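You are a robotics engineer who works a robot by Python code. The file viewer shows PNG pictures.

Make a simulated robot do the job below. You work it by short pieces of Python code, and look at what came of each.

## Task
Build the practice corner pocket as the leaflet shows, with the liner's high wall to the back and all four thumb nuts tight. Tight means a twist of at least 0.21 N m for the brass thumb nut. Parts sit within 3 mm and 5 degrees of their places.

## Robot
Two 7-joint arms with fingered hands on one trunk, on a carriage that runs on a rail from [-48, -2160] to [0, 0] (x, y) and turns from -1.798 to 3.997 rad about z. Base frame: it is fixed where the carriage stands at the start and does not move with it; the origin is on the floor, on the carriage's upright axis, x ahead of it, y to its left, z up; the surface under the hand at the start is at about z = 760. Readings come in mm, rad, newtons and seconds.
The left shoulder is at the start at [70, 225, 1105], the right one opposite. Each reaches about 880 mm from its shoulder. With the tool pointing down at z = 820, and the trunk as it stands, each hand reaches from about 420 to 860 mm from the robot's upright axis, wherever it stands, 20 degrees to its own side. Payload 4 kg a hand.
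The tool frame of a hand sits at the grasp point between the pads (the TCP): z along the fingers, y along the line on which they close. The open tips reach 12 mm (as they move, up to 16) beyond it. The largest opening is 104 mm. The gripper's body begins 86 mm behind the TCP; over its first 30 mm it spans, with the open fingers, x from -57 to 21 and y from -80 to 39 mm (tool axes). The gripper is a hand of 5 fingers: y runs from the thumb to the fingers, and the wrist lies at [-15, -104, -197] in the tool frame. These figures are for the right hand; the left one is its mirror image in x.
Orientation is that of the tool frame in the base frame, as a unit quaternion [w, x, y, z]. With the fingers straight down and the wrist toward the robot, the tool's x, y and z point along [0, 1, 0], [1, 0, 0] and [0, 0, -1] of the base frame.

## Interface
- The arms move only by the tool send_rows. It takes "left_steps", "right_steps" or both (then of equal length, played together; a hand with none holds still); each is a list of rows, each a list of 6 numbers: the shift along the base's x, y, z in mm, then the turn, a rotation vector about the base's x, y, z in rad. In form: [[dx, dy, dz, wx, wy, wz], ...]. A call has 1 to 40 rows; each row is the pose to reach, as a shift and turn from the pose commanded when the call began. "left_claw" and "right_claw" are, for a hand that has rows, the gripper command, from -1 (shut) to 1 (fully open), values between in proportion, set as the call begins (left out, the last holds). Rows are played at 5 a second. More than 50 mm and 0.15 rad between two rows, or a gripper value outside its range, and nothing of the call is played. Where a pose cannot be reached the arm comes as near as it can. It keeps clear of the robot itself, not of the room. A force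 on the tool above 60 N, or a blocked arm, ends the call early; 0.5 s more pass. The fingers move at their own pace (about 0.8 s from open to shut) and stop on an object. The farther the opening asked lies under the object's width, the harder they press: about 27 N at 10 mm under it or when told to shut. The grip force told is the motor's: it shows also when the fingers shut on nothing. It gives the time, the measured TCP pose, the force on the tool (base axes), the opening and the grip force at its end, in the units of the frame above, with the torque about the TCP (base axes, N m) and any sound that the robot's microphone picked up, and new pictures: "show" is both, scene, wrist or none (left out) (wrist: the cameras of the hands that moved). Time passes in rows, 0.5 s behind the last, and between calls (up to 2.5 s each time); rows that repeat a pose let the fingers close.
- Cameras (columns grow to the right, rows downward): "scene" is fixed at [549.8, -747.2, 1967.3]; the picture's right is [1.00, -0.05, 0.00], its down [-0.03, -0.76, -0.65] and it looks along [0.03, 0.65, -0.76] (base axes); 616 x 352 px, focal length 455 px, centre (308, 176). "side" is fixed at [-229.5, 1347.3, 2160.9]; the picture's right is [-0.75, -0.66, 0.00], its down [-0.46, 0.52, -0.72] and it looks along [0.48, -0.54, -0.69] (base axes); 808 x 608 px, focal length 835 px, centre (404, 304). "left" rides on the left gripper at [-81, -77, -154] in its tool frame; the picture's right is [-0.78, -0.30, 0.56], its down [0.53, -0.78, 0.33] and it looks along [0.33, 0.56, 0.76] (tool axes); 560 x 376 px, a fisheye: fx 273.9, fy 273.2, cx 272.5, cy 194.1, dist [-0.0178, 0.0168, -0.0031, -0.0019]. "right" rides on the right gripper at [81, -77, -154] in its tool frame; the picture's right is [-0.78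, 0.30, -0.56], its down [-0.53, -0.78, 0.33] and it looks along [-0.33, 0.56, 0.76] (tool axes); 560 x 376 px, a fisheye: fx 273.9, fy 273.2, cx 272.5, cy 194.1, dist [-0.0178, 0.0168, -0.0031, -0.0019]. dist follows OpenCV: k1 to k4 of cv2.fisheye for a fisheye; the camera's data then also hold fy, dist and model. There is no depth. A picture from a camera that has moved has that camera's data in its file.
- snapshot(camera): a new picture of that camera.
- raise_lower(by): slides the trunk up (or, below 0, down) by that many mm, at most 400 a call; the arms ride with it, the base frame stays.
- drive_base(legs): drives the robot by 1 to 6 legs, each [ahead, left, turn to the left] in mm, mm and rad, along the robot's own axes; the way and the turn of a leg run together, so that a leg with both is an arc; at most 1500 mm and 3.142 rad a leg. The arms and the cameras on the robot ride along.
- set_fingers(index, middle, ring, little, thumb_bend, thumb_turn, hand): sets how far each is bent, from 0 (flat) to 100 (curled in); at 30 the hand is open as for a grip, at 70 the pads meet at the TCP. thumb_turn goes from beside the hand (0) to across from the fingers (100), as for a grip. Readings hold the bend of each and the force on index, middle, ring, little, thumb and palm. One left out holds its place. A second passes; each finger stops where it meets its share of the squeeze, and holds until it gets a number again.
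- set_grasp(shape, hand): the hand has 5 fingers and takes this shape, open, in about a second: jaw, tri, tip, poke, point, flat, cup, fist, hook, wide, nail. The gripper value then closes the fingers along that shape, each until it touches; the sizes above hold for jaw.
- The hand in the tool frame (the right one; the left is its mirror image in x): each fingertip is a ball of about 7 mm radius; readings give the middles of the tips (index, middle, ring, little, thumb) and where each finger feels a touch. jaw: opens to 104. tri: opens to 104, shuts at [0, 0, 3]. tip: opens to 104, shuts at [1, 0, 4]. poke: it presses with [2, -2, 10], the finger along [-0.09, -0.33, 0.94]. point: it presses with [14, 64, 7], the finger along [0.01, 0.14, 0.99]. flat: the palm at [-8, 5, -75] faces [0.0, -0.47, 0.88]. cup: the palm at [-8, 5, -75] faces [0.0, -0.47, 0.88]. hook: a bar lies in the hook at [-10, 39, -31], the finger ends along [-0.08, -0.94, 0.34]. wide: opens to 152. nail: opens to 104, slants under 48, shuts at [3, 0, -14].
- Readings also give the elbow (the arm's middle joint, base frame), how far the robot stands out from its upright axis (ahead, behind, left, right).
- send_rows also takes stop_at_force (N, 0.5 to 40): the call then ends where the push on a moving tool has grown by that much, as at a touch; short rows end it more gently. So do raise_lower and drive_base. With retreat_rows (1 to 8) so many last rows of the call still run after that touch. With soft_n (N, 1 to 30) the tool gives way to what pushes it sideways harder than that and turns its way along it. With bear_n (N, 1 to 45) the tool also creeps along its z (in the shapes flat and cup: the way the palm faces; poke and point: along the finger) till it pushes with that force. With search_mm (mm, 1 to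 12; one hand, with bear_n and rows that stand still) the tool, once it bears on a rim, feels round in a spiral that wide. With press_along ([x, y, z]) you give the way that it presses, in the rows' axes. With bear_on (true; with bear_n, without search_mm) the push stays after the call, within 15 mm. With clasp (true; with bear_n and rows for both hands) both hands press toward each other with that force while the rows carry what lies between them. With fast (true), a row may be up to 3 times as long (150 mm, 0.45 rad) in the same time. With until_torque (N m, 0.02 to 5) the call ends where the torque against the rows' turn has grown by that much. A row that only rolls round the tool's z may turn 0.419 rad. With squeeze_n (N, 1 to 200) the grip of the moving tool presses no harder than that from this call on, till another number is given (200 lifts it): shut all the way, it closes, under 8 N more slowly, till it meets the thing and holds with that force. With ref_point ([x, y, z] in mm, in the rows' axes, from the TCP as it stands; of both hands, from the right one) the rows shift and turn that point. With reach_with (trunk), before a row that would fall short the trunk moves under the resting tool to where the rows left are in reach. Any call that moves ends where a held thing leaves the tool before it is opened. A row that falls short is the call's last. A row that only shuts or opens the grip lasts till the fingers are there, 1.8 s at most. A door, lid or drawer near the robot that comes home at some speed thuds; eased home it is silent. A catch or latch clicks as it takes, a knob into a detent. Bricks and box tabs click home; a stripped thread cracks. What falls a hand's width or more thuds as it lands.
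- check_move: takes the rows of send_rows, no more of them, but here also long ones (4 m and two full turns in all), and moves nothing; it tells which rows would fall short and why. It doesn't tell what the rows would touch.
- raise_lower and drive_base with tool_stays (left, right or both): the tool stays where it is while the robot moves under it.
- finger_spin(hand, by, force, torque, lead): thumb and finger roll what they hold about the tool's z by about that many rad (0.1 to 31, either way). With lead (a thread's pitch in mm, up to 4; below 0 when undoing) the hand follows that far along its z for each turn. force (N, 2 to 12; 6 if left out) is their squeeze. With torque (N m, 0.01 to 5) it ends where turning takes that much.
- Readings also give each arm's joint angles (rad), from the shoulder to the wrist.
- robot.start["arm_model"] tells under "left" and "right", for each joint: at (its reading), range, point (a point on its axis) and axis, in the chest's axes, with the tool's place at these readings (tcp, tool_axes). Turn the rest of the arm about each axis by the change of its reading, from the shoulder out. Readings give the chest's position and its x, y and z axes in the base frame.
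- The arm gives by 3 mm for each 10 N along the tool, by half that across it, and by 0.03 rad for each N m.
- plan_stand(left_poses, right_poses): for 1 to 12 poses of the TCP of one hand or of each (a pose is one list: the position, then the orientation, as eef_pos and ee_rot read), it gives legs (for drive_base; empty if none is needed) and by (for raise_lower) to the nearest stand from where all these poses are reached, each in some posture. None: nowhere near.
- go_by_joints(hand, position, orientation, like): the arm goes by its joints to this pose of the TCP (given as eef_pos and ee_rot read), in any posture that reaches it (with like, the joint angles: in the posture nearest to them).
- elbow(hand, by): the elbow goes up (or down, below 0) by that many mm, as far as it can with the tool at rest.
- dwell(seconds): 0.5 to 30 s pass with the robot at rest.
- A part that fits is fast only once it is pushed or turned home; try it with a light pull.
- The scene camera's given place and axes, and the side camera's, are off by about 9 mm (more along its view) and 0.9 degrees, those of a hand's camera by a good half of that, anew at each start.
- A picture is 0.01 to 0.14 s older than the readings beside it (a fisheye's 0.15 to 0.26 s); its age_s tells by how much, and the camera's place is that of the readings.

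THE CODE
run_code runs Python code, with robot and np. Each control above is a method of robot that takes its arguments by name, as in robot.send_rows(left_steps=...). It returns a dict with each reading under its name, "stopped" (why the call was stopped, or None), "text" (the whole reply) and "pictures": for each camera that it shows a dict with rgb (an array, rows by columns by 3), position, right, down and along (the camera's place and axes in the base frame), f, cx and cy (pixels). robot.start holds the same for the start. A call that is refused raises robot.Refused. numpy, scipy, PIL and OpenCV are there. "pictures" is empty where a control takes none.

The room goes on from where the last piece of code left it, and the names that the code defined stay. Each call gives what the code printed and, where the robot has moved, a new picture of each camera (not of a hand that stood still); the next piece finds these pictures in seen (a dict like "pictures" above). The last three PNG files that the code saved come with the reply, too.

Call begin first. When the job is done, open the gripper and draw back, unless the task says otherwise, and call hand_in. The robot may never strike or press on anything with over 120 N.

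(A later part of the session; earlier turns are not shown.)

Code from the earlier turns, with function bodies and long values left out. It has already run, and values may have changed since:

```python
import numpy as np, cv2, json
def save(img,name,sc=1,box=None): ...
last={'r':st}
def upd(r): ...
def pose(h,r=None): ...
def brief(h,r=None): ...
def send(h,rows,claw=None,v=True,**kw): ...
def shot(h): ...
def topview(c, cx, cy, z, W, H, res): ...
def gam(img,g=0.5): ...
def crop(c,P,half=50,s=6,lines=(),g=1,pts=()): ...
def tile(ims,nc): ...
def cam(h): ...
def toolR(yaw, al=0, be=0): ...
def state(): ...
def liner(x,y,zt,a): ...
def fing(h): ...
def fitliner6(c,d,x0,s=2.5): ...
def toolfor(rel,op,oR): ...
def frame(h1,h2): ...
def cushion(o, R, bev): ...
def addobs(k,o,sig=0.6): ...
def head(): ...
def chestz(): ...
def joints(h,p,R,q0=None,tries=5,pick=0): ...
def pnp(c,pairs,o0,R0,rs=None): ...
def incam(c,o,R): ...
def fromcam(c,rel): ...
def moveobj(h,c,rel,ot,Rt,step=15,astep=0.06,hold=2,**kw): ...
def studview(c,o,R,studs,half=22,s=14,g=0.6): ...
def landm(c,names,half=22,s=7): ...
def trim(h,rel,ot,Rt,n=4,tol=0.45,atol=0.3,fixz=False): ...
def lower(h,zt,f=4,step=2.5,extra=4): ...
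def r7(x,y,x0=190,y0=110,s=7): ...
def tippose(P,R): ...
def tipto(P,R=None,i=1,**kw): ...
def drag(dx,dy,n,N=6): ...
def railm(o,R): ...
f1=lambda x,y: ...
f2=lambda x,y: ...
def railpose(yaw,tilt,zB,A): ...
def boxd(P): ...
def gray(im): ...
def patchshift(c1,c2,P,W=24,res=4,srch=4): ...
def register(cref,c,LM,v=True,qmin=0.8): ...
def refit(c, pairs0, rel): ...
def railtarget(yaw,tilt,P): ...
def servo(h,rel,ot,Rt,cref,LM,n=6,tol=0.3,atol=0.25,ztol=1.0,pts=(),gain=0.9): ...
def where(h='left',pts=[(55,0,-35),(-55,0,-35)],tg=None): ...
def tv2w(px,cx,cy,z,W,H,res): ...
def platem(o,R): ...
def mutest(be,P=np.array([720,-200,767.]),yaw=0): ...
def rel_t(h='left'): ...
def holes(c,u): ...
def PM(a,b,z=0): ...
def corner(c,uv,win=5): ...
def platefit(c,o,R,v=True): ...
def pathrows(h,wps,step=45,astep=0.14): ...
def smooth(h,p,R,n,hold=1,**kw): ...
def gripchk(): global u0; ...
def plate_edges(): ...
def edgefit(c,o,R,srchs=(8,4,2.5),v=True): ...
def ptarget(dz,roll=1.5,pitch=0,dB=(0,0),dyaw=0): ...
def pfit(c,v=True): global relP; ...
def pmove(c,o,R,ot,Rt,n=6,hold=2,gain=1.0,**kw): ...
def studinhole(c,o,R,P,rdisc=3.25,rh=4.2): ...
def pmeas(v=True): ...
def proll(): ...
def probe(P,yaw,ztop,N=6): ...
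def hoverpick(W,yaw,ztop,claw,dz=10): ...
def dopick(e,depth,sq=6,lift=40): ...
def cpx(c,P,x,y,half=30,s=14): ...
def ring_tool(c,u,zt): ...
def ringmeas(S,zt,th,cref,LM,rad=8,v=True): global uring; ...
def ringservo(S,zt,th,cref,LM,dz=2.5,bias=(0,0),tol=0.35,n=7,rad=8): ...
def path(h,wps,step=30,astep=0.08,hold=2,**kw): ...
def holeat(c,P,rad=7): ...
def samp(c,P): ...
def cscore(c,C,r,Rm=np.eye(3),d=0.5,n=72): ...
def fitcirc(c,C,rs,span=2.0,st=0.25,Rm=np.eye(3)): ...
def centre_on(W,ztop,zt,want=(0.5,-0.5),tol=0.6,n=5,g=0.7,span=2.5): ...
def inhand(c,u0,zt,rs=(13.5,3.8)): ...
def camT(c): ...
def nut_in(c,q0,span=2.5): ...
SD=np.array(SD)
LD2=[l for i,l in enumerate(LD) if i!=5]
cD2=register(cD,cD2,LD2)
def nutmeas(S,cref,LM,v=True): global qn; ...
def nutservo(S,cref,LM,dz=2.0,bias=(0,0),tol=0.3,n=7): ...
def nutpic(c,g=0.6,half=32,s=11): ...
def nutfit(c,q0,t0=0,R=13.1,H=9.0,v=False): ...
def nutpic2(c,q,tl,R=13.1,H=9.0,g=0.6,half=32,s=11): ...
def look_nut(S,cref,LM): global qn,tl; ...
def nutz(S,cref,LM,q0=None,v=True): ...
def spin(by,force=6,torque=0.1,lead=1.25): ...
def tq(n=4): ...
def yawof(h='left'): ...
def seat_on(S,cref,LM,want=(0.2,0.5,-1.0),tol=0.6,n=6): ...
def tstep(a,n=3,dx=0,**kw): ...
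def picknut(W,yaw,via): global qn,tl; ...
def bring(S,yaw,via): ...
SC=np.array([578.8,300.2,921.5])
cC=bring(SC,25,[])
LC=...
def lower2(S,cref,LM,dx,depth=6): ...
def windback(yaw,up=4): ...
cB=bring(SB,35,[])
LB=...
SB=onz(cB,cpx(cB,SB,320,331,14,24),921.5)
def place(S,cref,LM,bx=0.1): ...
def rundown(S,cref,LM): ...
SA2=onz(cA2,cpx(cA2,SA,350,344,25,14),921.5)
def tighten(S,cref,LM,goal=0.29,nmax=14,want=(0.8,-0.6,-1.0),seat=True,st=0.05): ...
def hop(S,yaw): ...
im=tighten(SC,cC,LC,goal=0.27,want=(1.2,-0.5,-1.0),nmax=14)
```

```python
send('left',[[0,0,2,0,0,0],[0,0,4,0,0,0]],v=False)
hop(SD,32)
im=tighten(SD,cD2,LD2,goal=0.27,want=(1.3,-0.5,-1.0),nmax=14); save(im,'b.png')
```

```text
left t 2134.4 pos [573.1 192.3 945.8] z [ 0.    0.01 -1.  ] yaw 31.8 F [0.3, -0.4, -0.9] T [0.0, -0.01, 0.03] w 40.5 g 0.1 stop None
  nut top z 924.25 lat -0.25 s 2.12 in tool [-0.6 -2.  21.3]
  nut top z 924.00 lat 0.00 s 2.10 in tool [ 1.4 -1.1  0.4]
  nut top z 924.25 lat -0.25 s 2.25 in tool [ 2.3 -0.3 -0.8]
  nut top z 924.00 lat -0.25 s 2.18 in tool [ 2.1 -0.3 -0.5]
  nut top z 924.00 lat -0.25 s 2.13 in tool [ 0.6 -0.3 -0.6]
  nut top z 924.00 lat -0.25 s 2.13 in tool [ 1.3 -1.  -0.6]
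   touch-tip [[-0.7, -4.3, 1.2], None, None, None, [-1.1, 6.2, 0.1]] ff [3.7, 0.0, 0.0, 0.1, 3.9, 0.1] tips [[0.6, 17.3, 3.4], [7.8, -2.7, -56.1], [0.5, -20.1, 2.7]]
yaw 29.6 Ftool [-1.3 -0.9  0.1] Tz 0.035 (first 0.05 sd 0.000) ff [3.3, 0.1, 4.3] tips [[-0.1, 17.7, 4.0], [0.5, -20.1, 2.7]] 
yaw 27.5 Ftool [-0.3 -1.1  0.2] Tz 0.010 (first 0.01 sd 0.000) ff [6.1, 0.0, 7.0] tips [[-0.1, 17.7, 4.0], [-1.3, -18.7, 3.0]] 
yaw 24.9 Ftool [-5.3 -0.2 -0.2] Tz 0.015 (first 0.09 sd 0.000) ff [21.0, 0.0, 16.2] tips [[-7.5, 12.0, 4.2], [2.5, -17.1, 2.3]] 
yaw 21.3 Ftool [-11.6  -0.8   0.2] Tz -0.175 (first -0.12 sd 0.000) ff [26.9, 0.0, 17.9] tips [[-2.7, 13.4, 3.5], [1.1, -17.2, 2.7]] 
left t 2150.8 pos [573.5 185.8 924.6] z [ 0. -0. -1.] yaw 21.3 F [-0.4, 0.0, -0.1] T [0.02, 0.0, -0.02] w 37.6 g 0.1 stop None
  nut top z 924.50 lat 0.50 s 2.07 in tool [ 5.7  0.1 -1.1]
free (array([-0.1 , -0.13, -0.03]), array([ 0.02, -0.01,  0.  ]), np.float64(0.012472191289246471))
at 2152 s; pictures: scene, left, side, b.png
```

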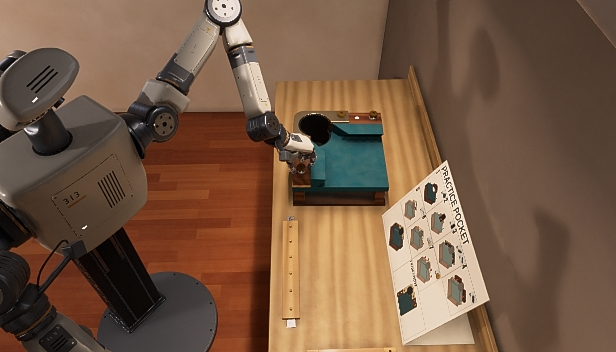

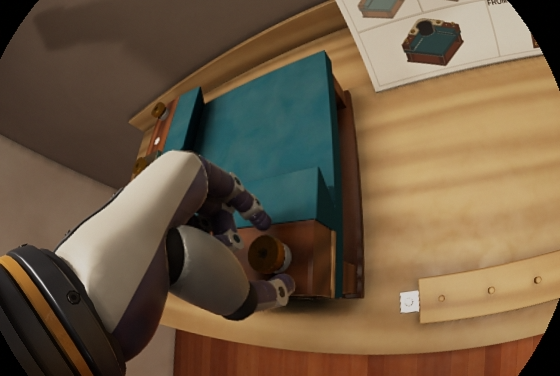

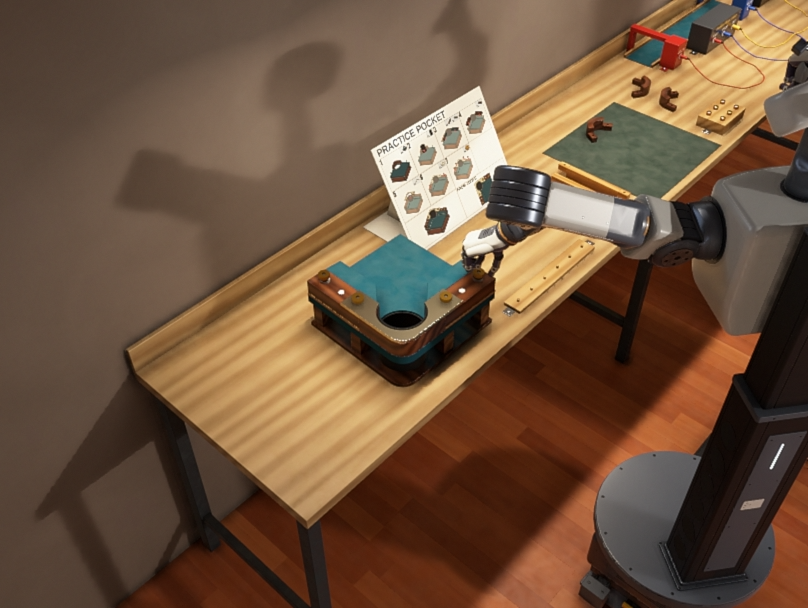

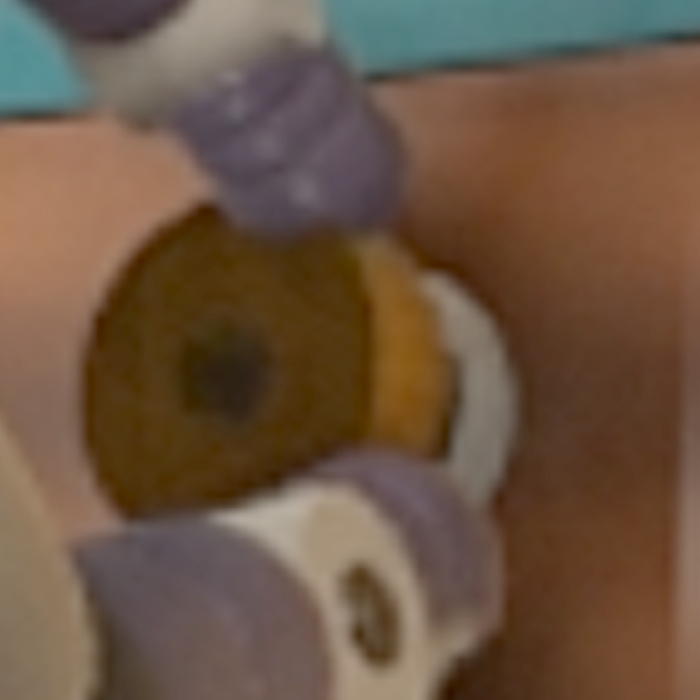

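```python
def tighten(S,cref,LM,goal=0.29,nmax=14,want=(0.8,-0.6,-1.0),seat=True,st=0.05):
    if seat: c,P,q=seat_on(S,cref,LM,want=want,tol=0.5)
    send('left',[[0,0,0,0,0,0]]*7,claw=-1,squeeze_n=10,v=False); rel_t()
    F,T=tstep(0.03,n=1); F,T=tstep(0.03,claw=-1,squeeze_n=200,n=1)
    Tm=T; hist=[]
    for k in range(nmax):
        if abs(F[0])>5.5: print('side force'); break
        F,T=tstep(st if T<0.15 else 0.03,n=1 if T<0.2 else 4); hist.append(T)
        if (T>goal and len(hist)>1 and hist[-2]>0.24) or T>0.31 or T<Tm-0.1: break
        Tm=max(T,Tm)
    c=cam('left'); im=crop(camT(c),np.array([0.3,0.1,5.5]),35,10,g=0.6)
    send('left',[[0,0,0,0,0,0]]*4,claw=-0.3); c,P,q=nutz(S,cref,LM); print('free',tq(3))
    return im
windback(30,up=1)
im=tighten(SD,cD2,LD2,goal=0.27,want=(0.7,-0.5,-1.0),nmax=14); save(im,'b.png')
```

```text
left t 2155.5 pos [572.9 189.1 924.3] z [-0.01  0.   -1.  ] yaw 29.8 F [0.2, -0.4, 0.3] T [0.01, -0.02, 0.0] w 34.4 g 0.0 stop None
  nut top z 924.25 lat -0.25 s 2.05 in tool [ 1.6  0.  -0.2]
  nut top z 924.25 lat -0.25 s 2.11 in tool [ 0.9 -0.4 -0.3]
   touch-tip [[1.1, -4.3, 0.5], None, None, None, [-2.0, 5.9, -0.1]] ff [8.6, 0.0, 0.0, 0.1, 9.1, 0.1] tips [[-0.6, 17.2, 3.5], [8.3, -3.5, -57.9], [0.4, -18.9, 3.3]]
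yaw 28.5 Ftool [-0.2 -0.1  0.4] Tz -0.025 (first -0.03 sd 0.000) ff [8.6, 0.0, 9.1] tips [[-0.6, 17.2, 3.5], [-0.1, -18.3, 3.2]] 
yaw 26.8 Ftool [ 1.3 -0.7 -0.1] Tz 0.035 (first 0.03 sd 0.000) ff [22.7, 0.0, 24.7] tips [[-1.3, 16.0, 3.3], [-1.0, -18.8, 2.9]] 
yaw 23.8 Ftool [ 2.3 -0.6 -0.2] Tz 0.100 (first 0.12 sd 0.000) ff [22.9, 0.0, 24.5] tips [[-0.5, 17.1, 2.3], [-1.0, -18.8, 2.9]] 
yaw 21.0 Ftool [ 3.  -2.1  0.5] Tz 0.085 (first 0.09 sd 0.000) ff [22.7, 0.0, 24.2] tips [[-0.9, 15.4, 3.3], [-1.2, -17.8, 2.9]] 
yaw 18.2 Ftool [ 3.1 -1.8  0.1] Tz 0.110 (first 0.10 sd 0.000) ff [22.9, 0.0, 24.4] tips [[-0.9, 15.4, 3.3], [-3.0, -18.3, 2.8]] 
yaw 15.5 Ftool [ 2.3 -1.5 -0. ] Tz 0.160 (first 0.14 sd 0.000) ff [23.4, 0.0, 25.0] tips [[-0.6, 16.8, 3.2], [-2.0, -17.1, 2.8]] 
yaw 14.0 Ftool [ 0.  -0.5 -0.7] Tz 0.190 (first 0.16 sd 0.000) ff [24.8, 0.0, 25.5] tips [[-0.6, 16.8, 3.2], [-2.7, -16.8, 1.6]] 
yaw 12.0 Ftool [ 0.1 -2.2  0.3] Tz 0.275 (first 0.30 sd 0.000) ff [24.6, 0.0, 26.8] tips [[-0.6, 16.8, 3.2], [-3.6, -17.2, 3.0]] 
yaw 10.4 Ftool [-1.  -1.  -0.6] Tz 0.312 (first 0.30 sd 0.021) ff [26.6, 0.0, 27.5] tips [[-0.6, 16.8, 3.2], [-1.6, -17.2, 2.3]] 
left t 2172.6 pos [573.9 190.4 922.8] z [ 0. -0. -1.] yaw 9.8 F [-0.3, -0.3, 0.2] T [0.01, -0.03, -0.03] w 38.6 g 0.2 stop None
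  nut top z 924.25 lat 0.50 s 2.03 in tool [ 1.4 -0.6  0.1]
free (array([-0.07, -0.17,  0.33]), array([ 0.01, -0.01, -0.01]), np.float64(0.009428090415820633))
at 2174 s; pictures: scene, left, side, b.png
```

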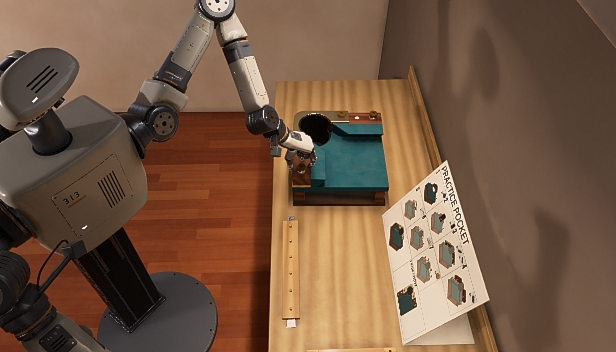

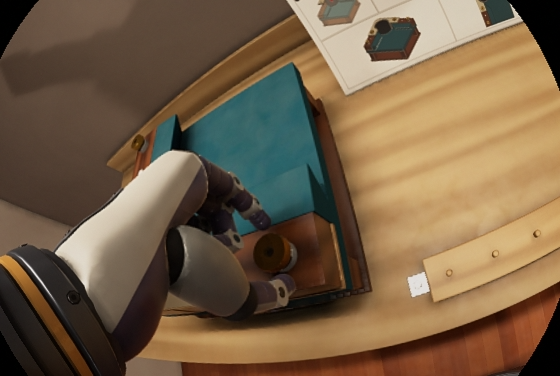

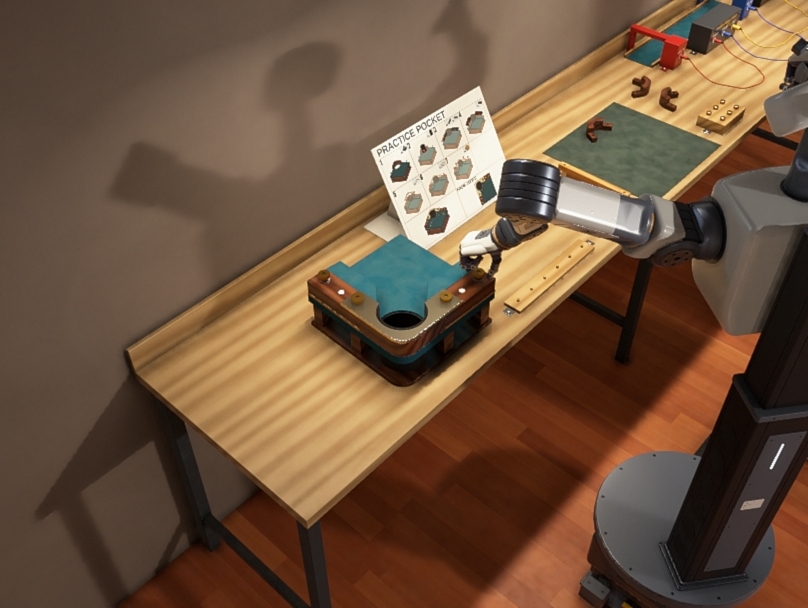

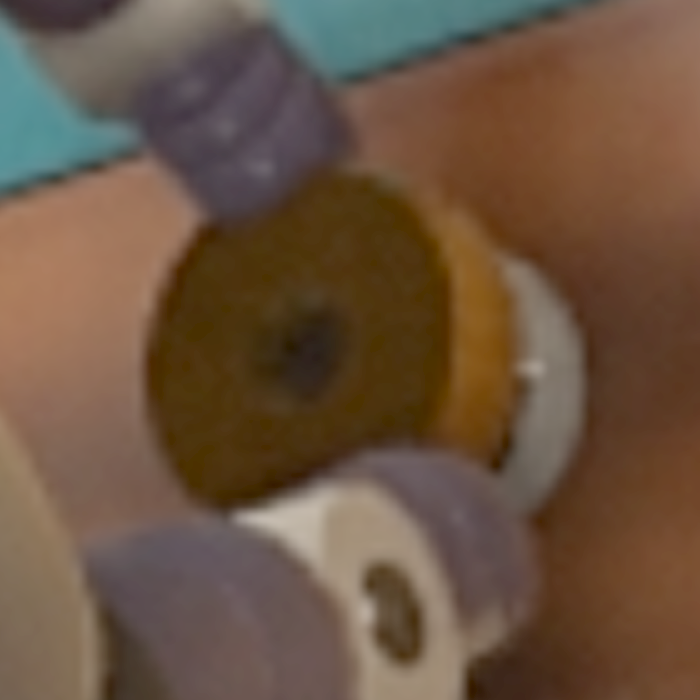

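```python
p,R=pose('left'); send('left',[[0,0,0,0,0,0]]*2,claw=-0.2,v=False)
path('left',[(p+[0,0,15],R),(np.r_[p[:2],975],R),([600,400,1040],toolR(35))],step=20,astep=0.08,hold=5)
cF1=cam('left'); save(cF1,'a.png',2.5)
path('left',[([600,400,962],toolR(35))],step=20,hold=5)
cF2=cam('left'); save(cF2,'b.png',2.5)
```

```text
left t 2178.8 pos [ 600.5  401.3 1041.2] z [-0. -0. -1.] yaw 35.2 F [0.4, 0.0, 0.4] T [-0.03, 0.0, -0.01] w 41.4 g 0.1 stop None
left t 2180.7 pos [596.7 399.  961.7] z [-0.    0.01 -1.  ] yaw 34.6 F [-0.1, 0.0, -0.8] T [-0.02, 0.03, 0.04] w 41.4 g 0.1 stop None
at 2181 s; pictures: scene, left, side, a.png, b.png
```

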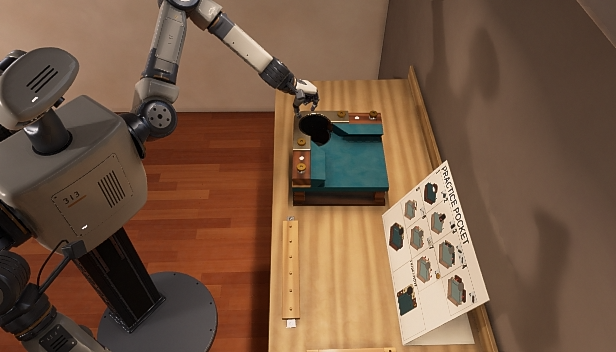

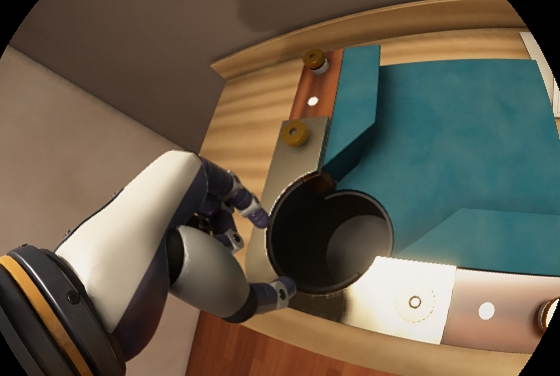

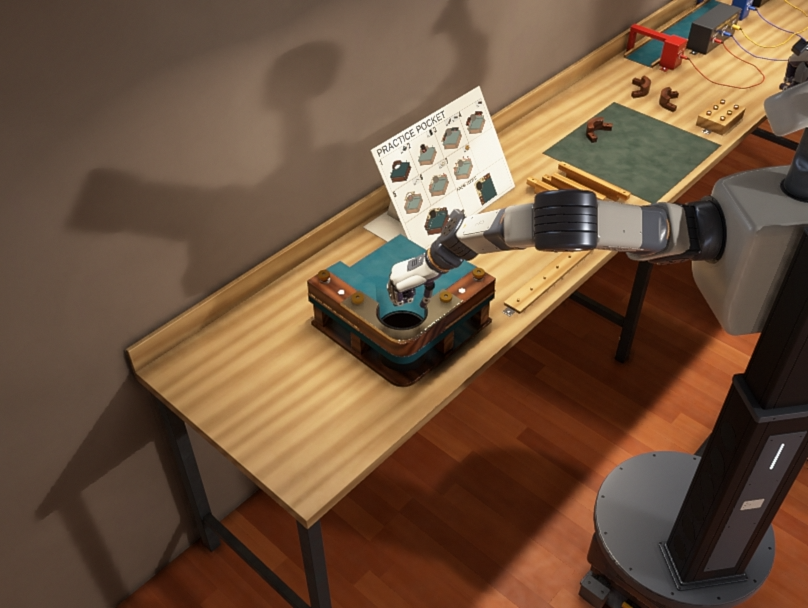

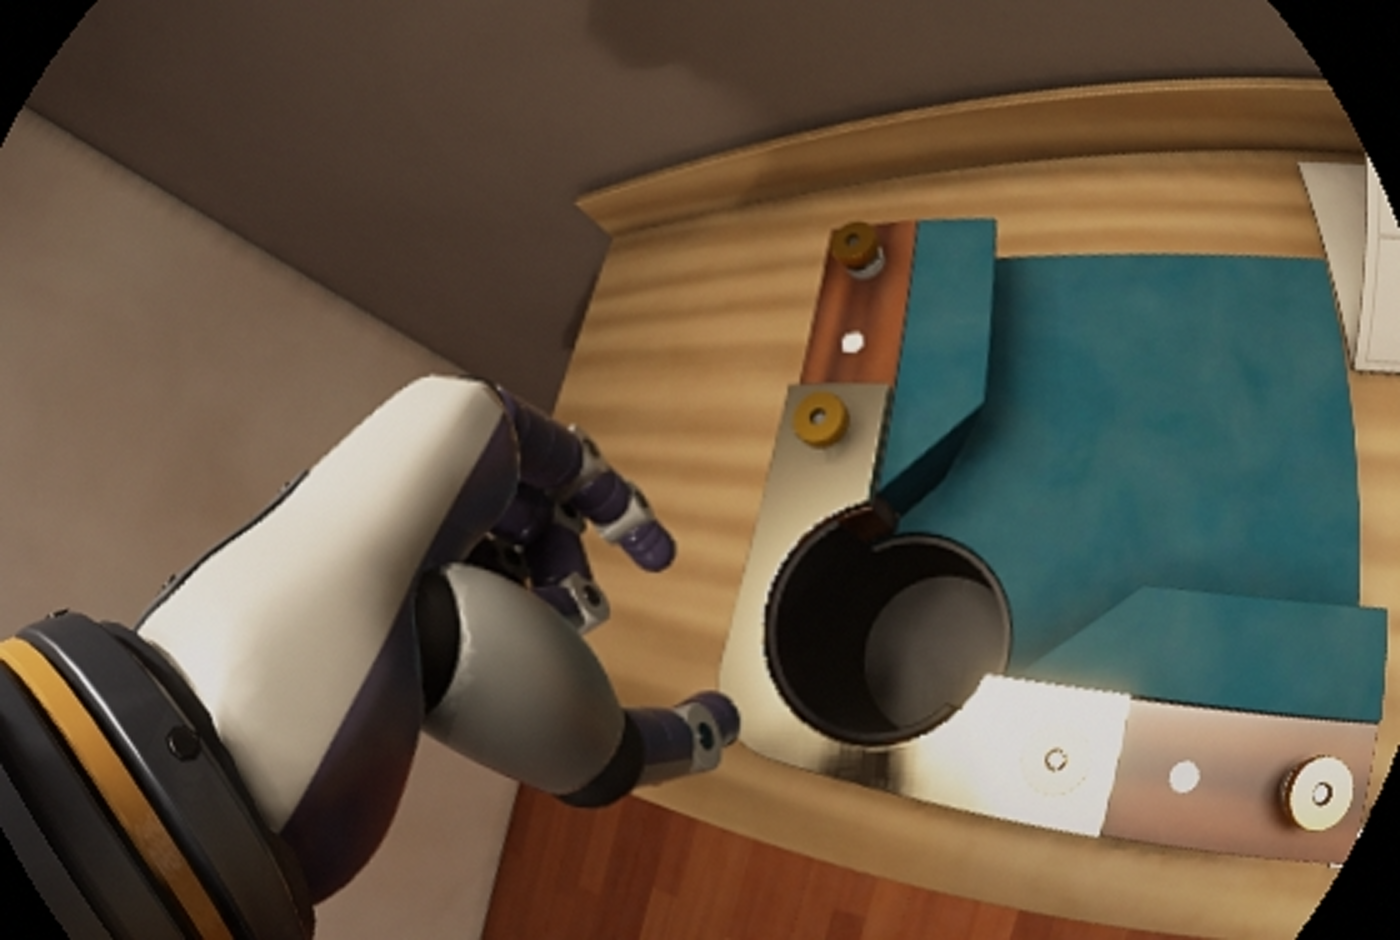

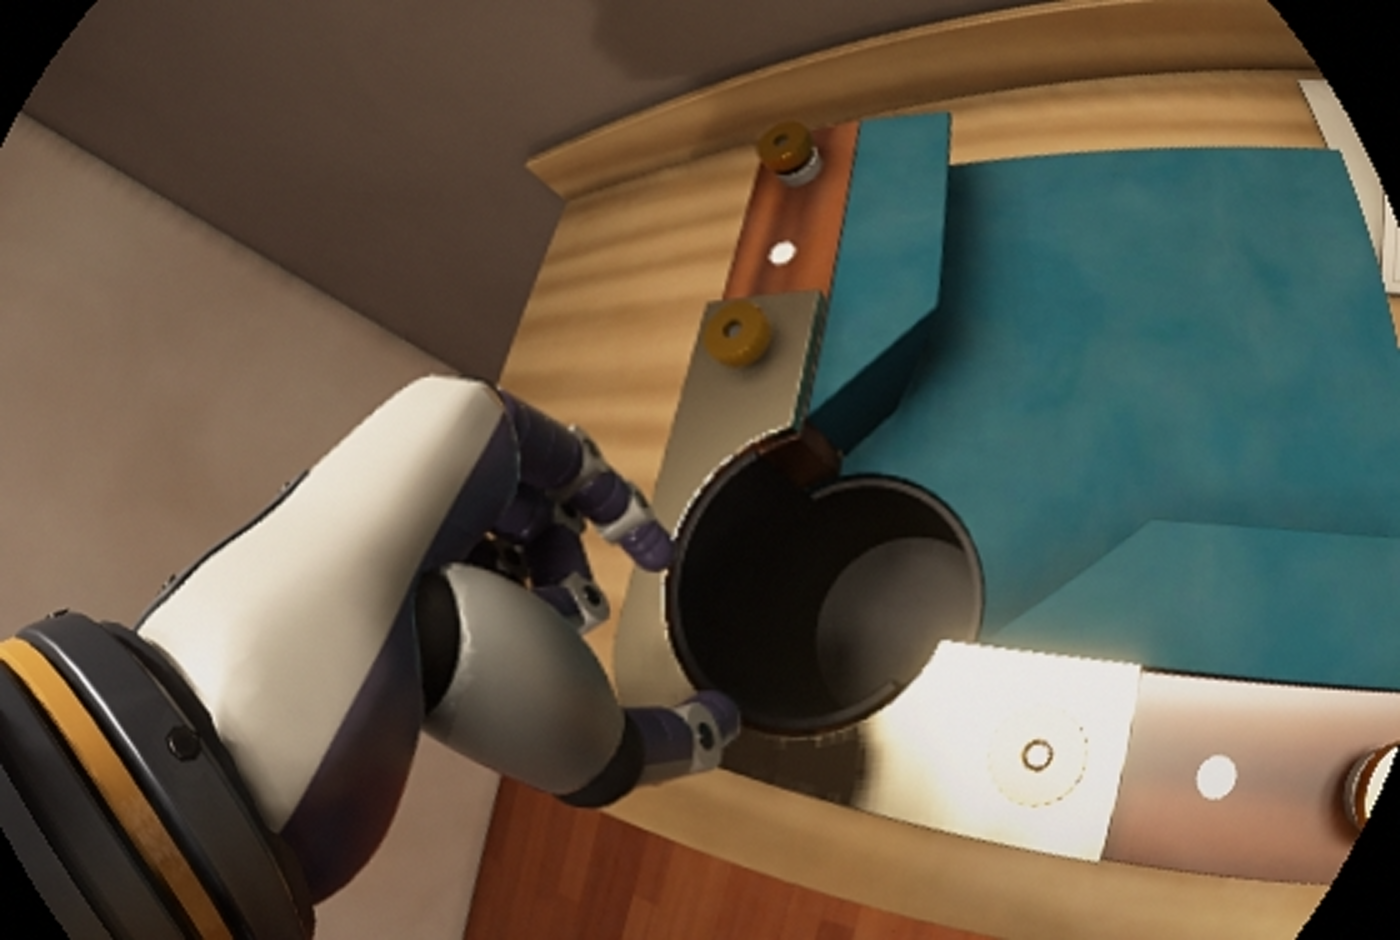

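```python
ims=[]
for c_ in(cF1,cF2):
    im=topview(c_,640,365,900,170,170,4); ims.append(gam(im,0.5))
save(tile(ims,2),'a.png')
save(tile([crop(cF2,np.r_[SA2[:2],915],22,14,g=0.7),crop(cF2,np.r_[SB[:2],915],22,14,g=0.7)],2),'b.png')
```

```text
at 2181 s; pictures: a.png, b.png
```

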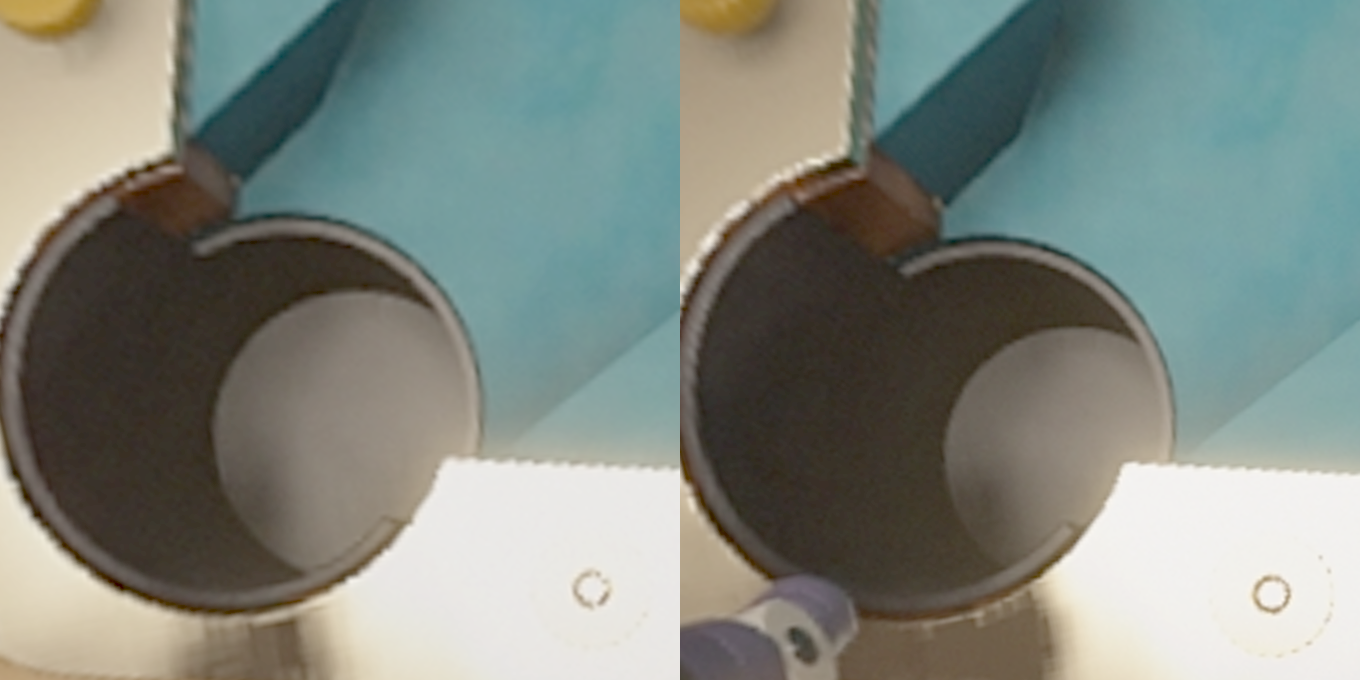

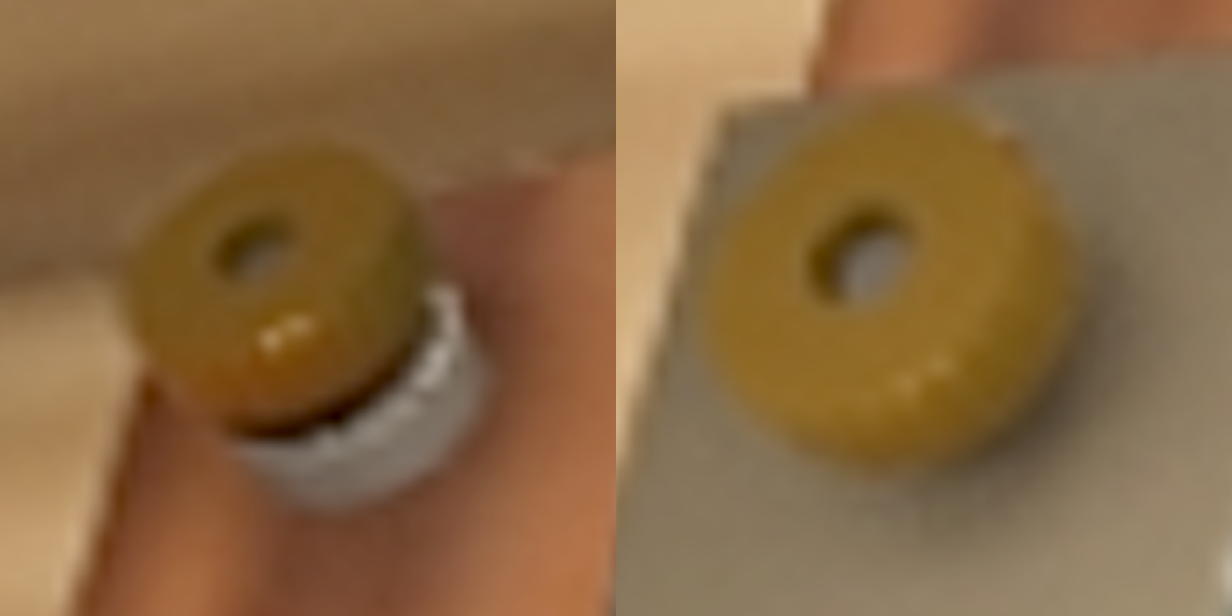

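```python
path('left',[([598,400,1080],toolR(35)),([500,470,1120],toolR(35))],step=25,hold=2)
upd(robot.set_grasp(shape='jaw',hand='left')); upd(robot.set_grasp(shape='jaw',hand='right'))
r=upd(robot.send_rows(left_steps=[[0,0,0,0,0,0]]*4,right_steps=[[0,0,0,0,0,0]]*4,left_claw=1,right_claw=1))
brief('left'); brief('right')
r=upd(robot.dwell(seconds=3)); print([l for l in r['text'].split('\n') if any(k in l.lower() for k in['sound','heard','crack','thud'])])
s=shot('side'); save(s,'a.png',4,(290,210,550,400)); s=shot('scene'); save(s,'b.png',4,(260,70,500,350))
```

```text
left t 2186.0 pos [ 501.   469.1 1119. ] z [-0. -0. -1.] yaw 35.2 F [-0.3, -0.2, -1.7] T [-0.03, -0.05, 0.0] w 41.4 g 0.1 stop None
left t 2189.2 pos [ 501.1  469.2 1119.3] z [-0. -0. -1.] yaw 35.2 F [0.1, 0.0, -0.2] T [-0.01, 0.02, 0.0] w 102.6 g 0.0 stop None
right t 2189.2 pos [ 220.4 -484.1 1198.6] z [-0.01 -0.   -1.  ] yaw -39.7 F [1.2, 0.0, 0.2] T [-0.04, 0.01, 0.0] w 101.5 g 0.1 stop None
[]
at 2192 s; pictures: scene, right, left, side, a.png, b.png
```

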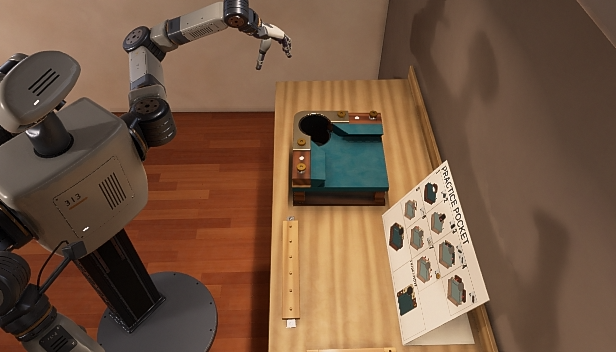

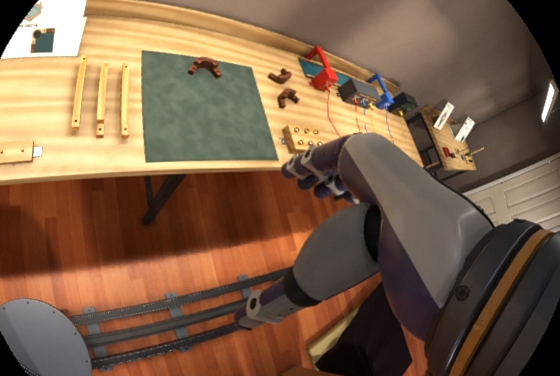

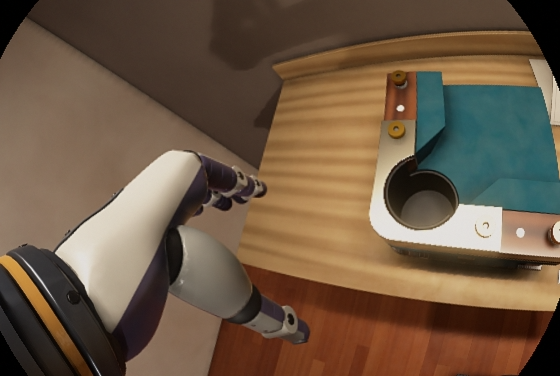

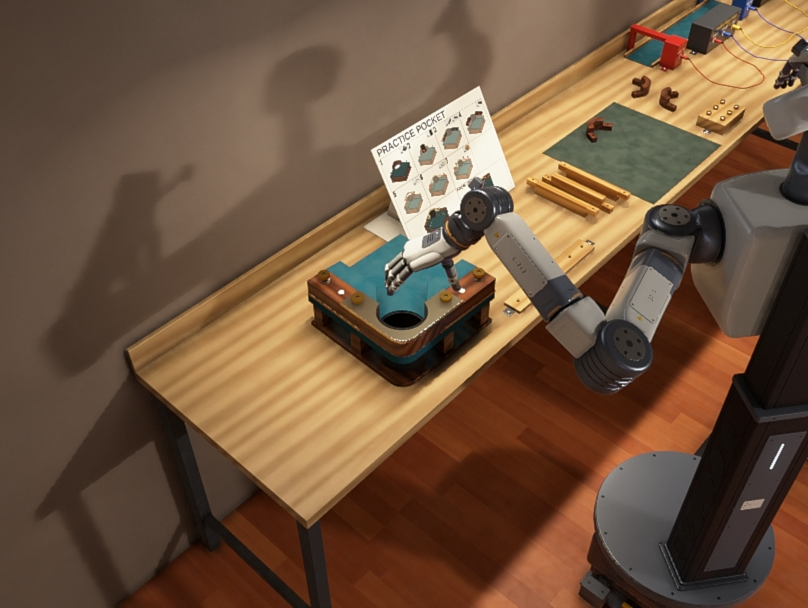

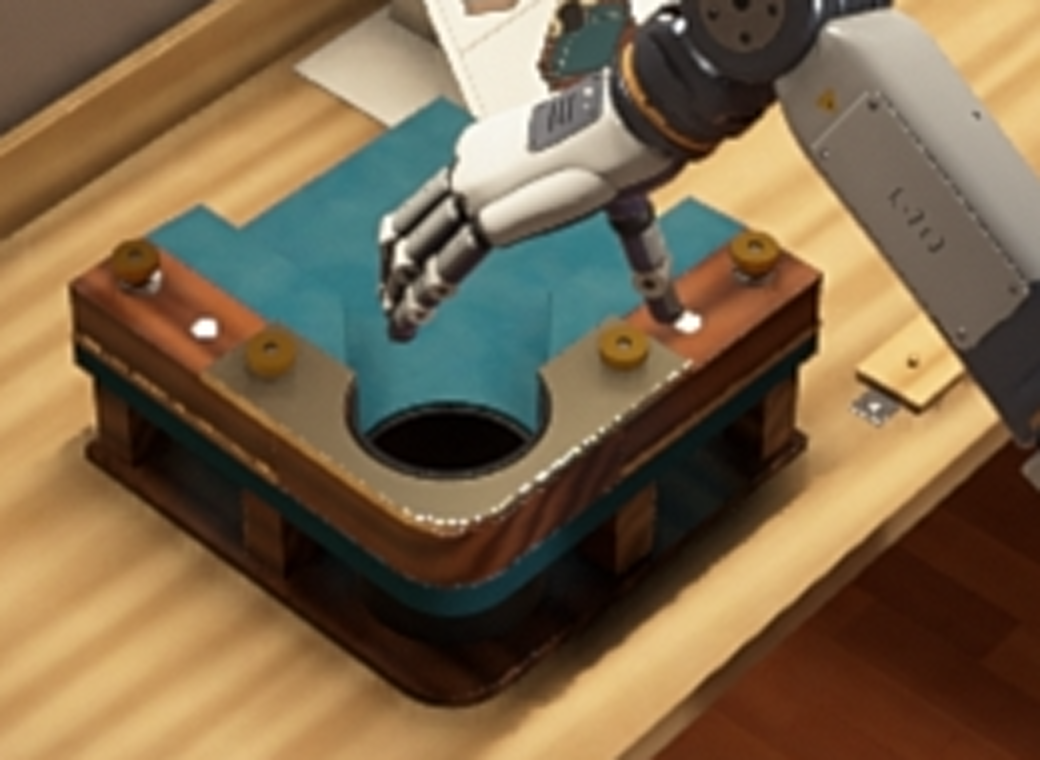

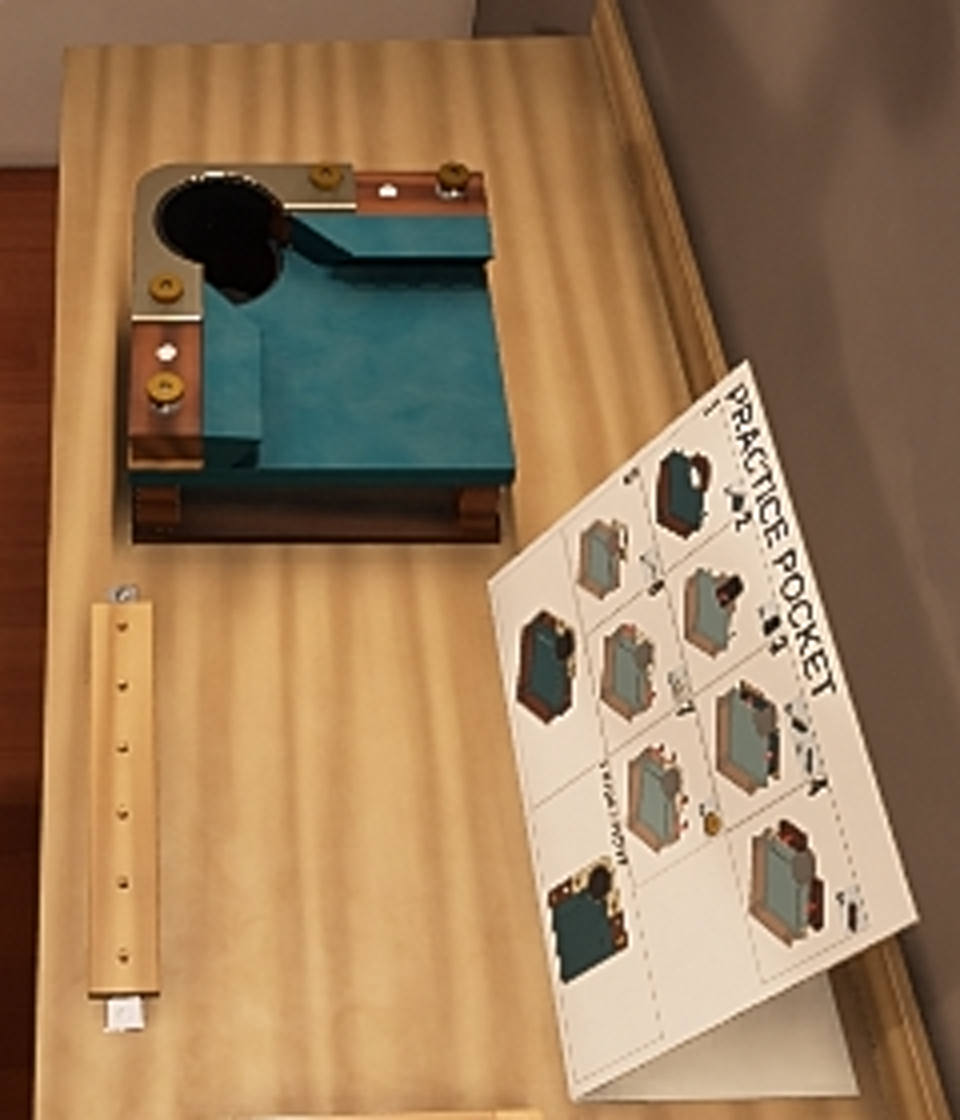

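```python
state(); print(last['r']['left_force'],last['r']['right_force'])
```

```text
base [-2.1, 0.7, -0.703] deg -40.3 chest [-0.0, 0.5, 1183.6] stop None
   left [501.1, 469.2, 1119.3] q [1.6, 2.56, -1.134, 2.021, 1.306, -1.515, 0.726] elb [116.8, 460.1, 1184.3]
   right [220.4, -484.1, 1198.6] q [2.351, 1.025, -1.777, 2.066, -1.552, 1.461, -2.115] elb [-166.0, -523.3, 1319.3]
[0.7, -0.6, -0.7] [0.9, 0.2, -0.5]
at 2192 s; pictures: none, as the robot has not moved
```

Request:
hand_in()

```text
Handed in.
```

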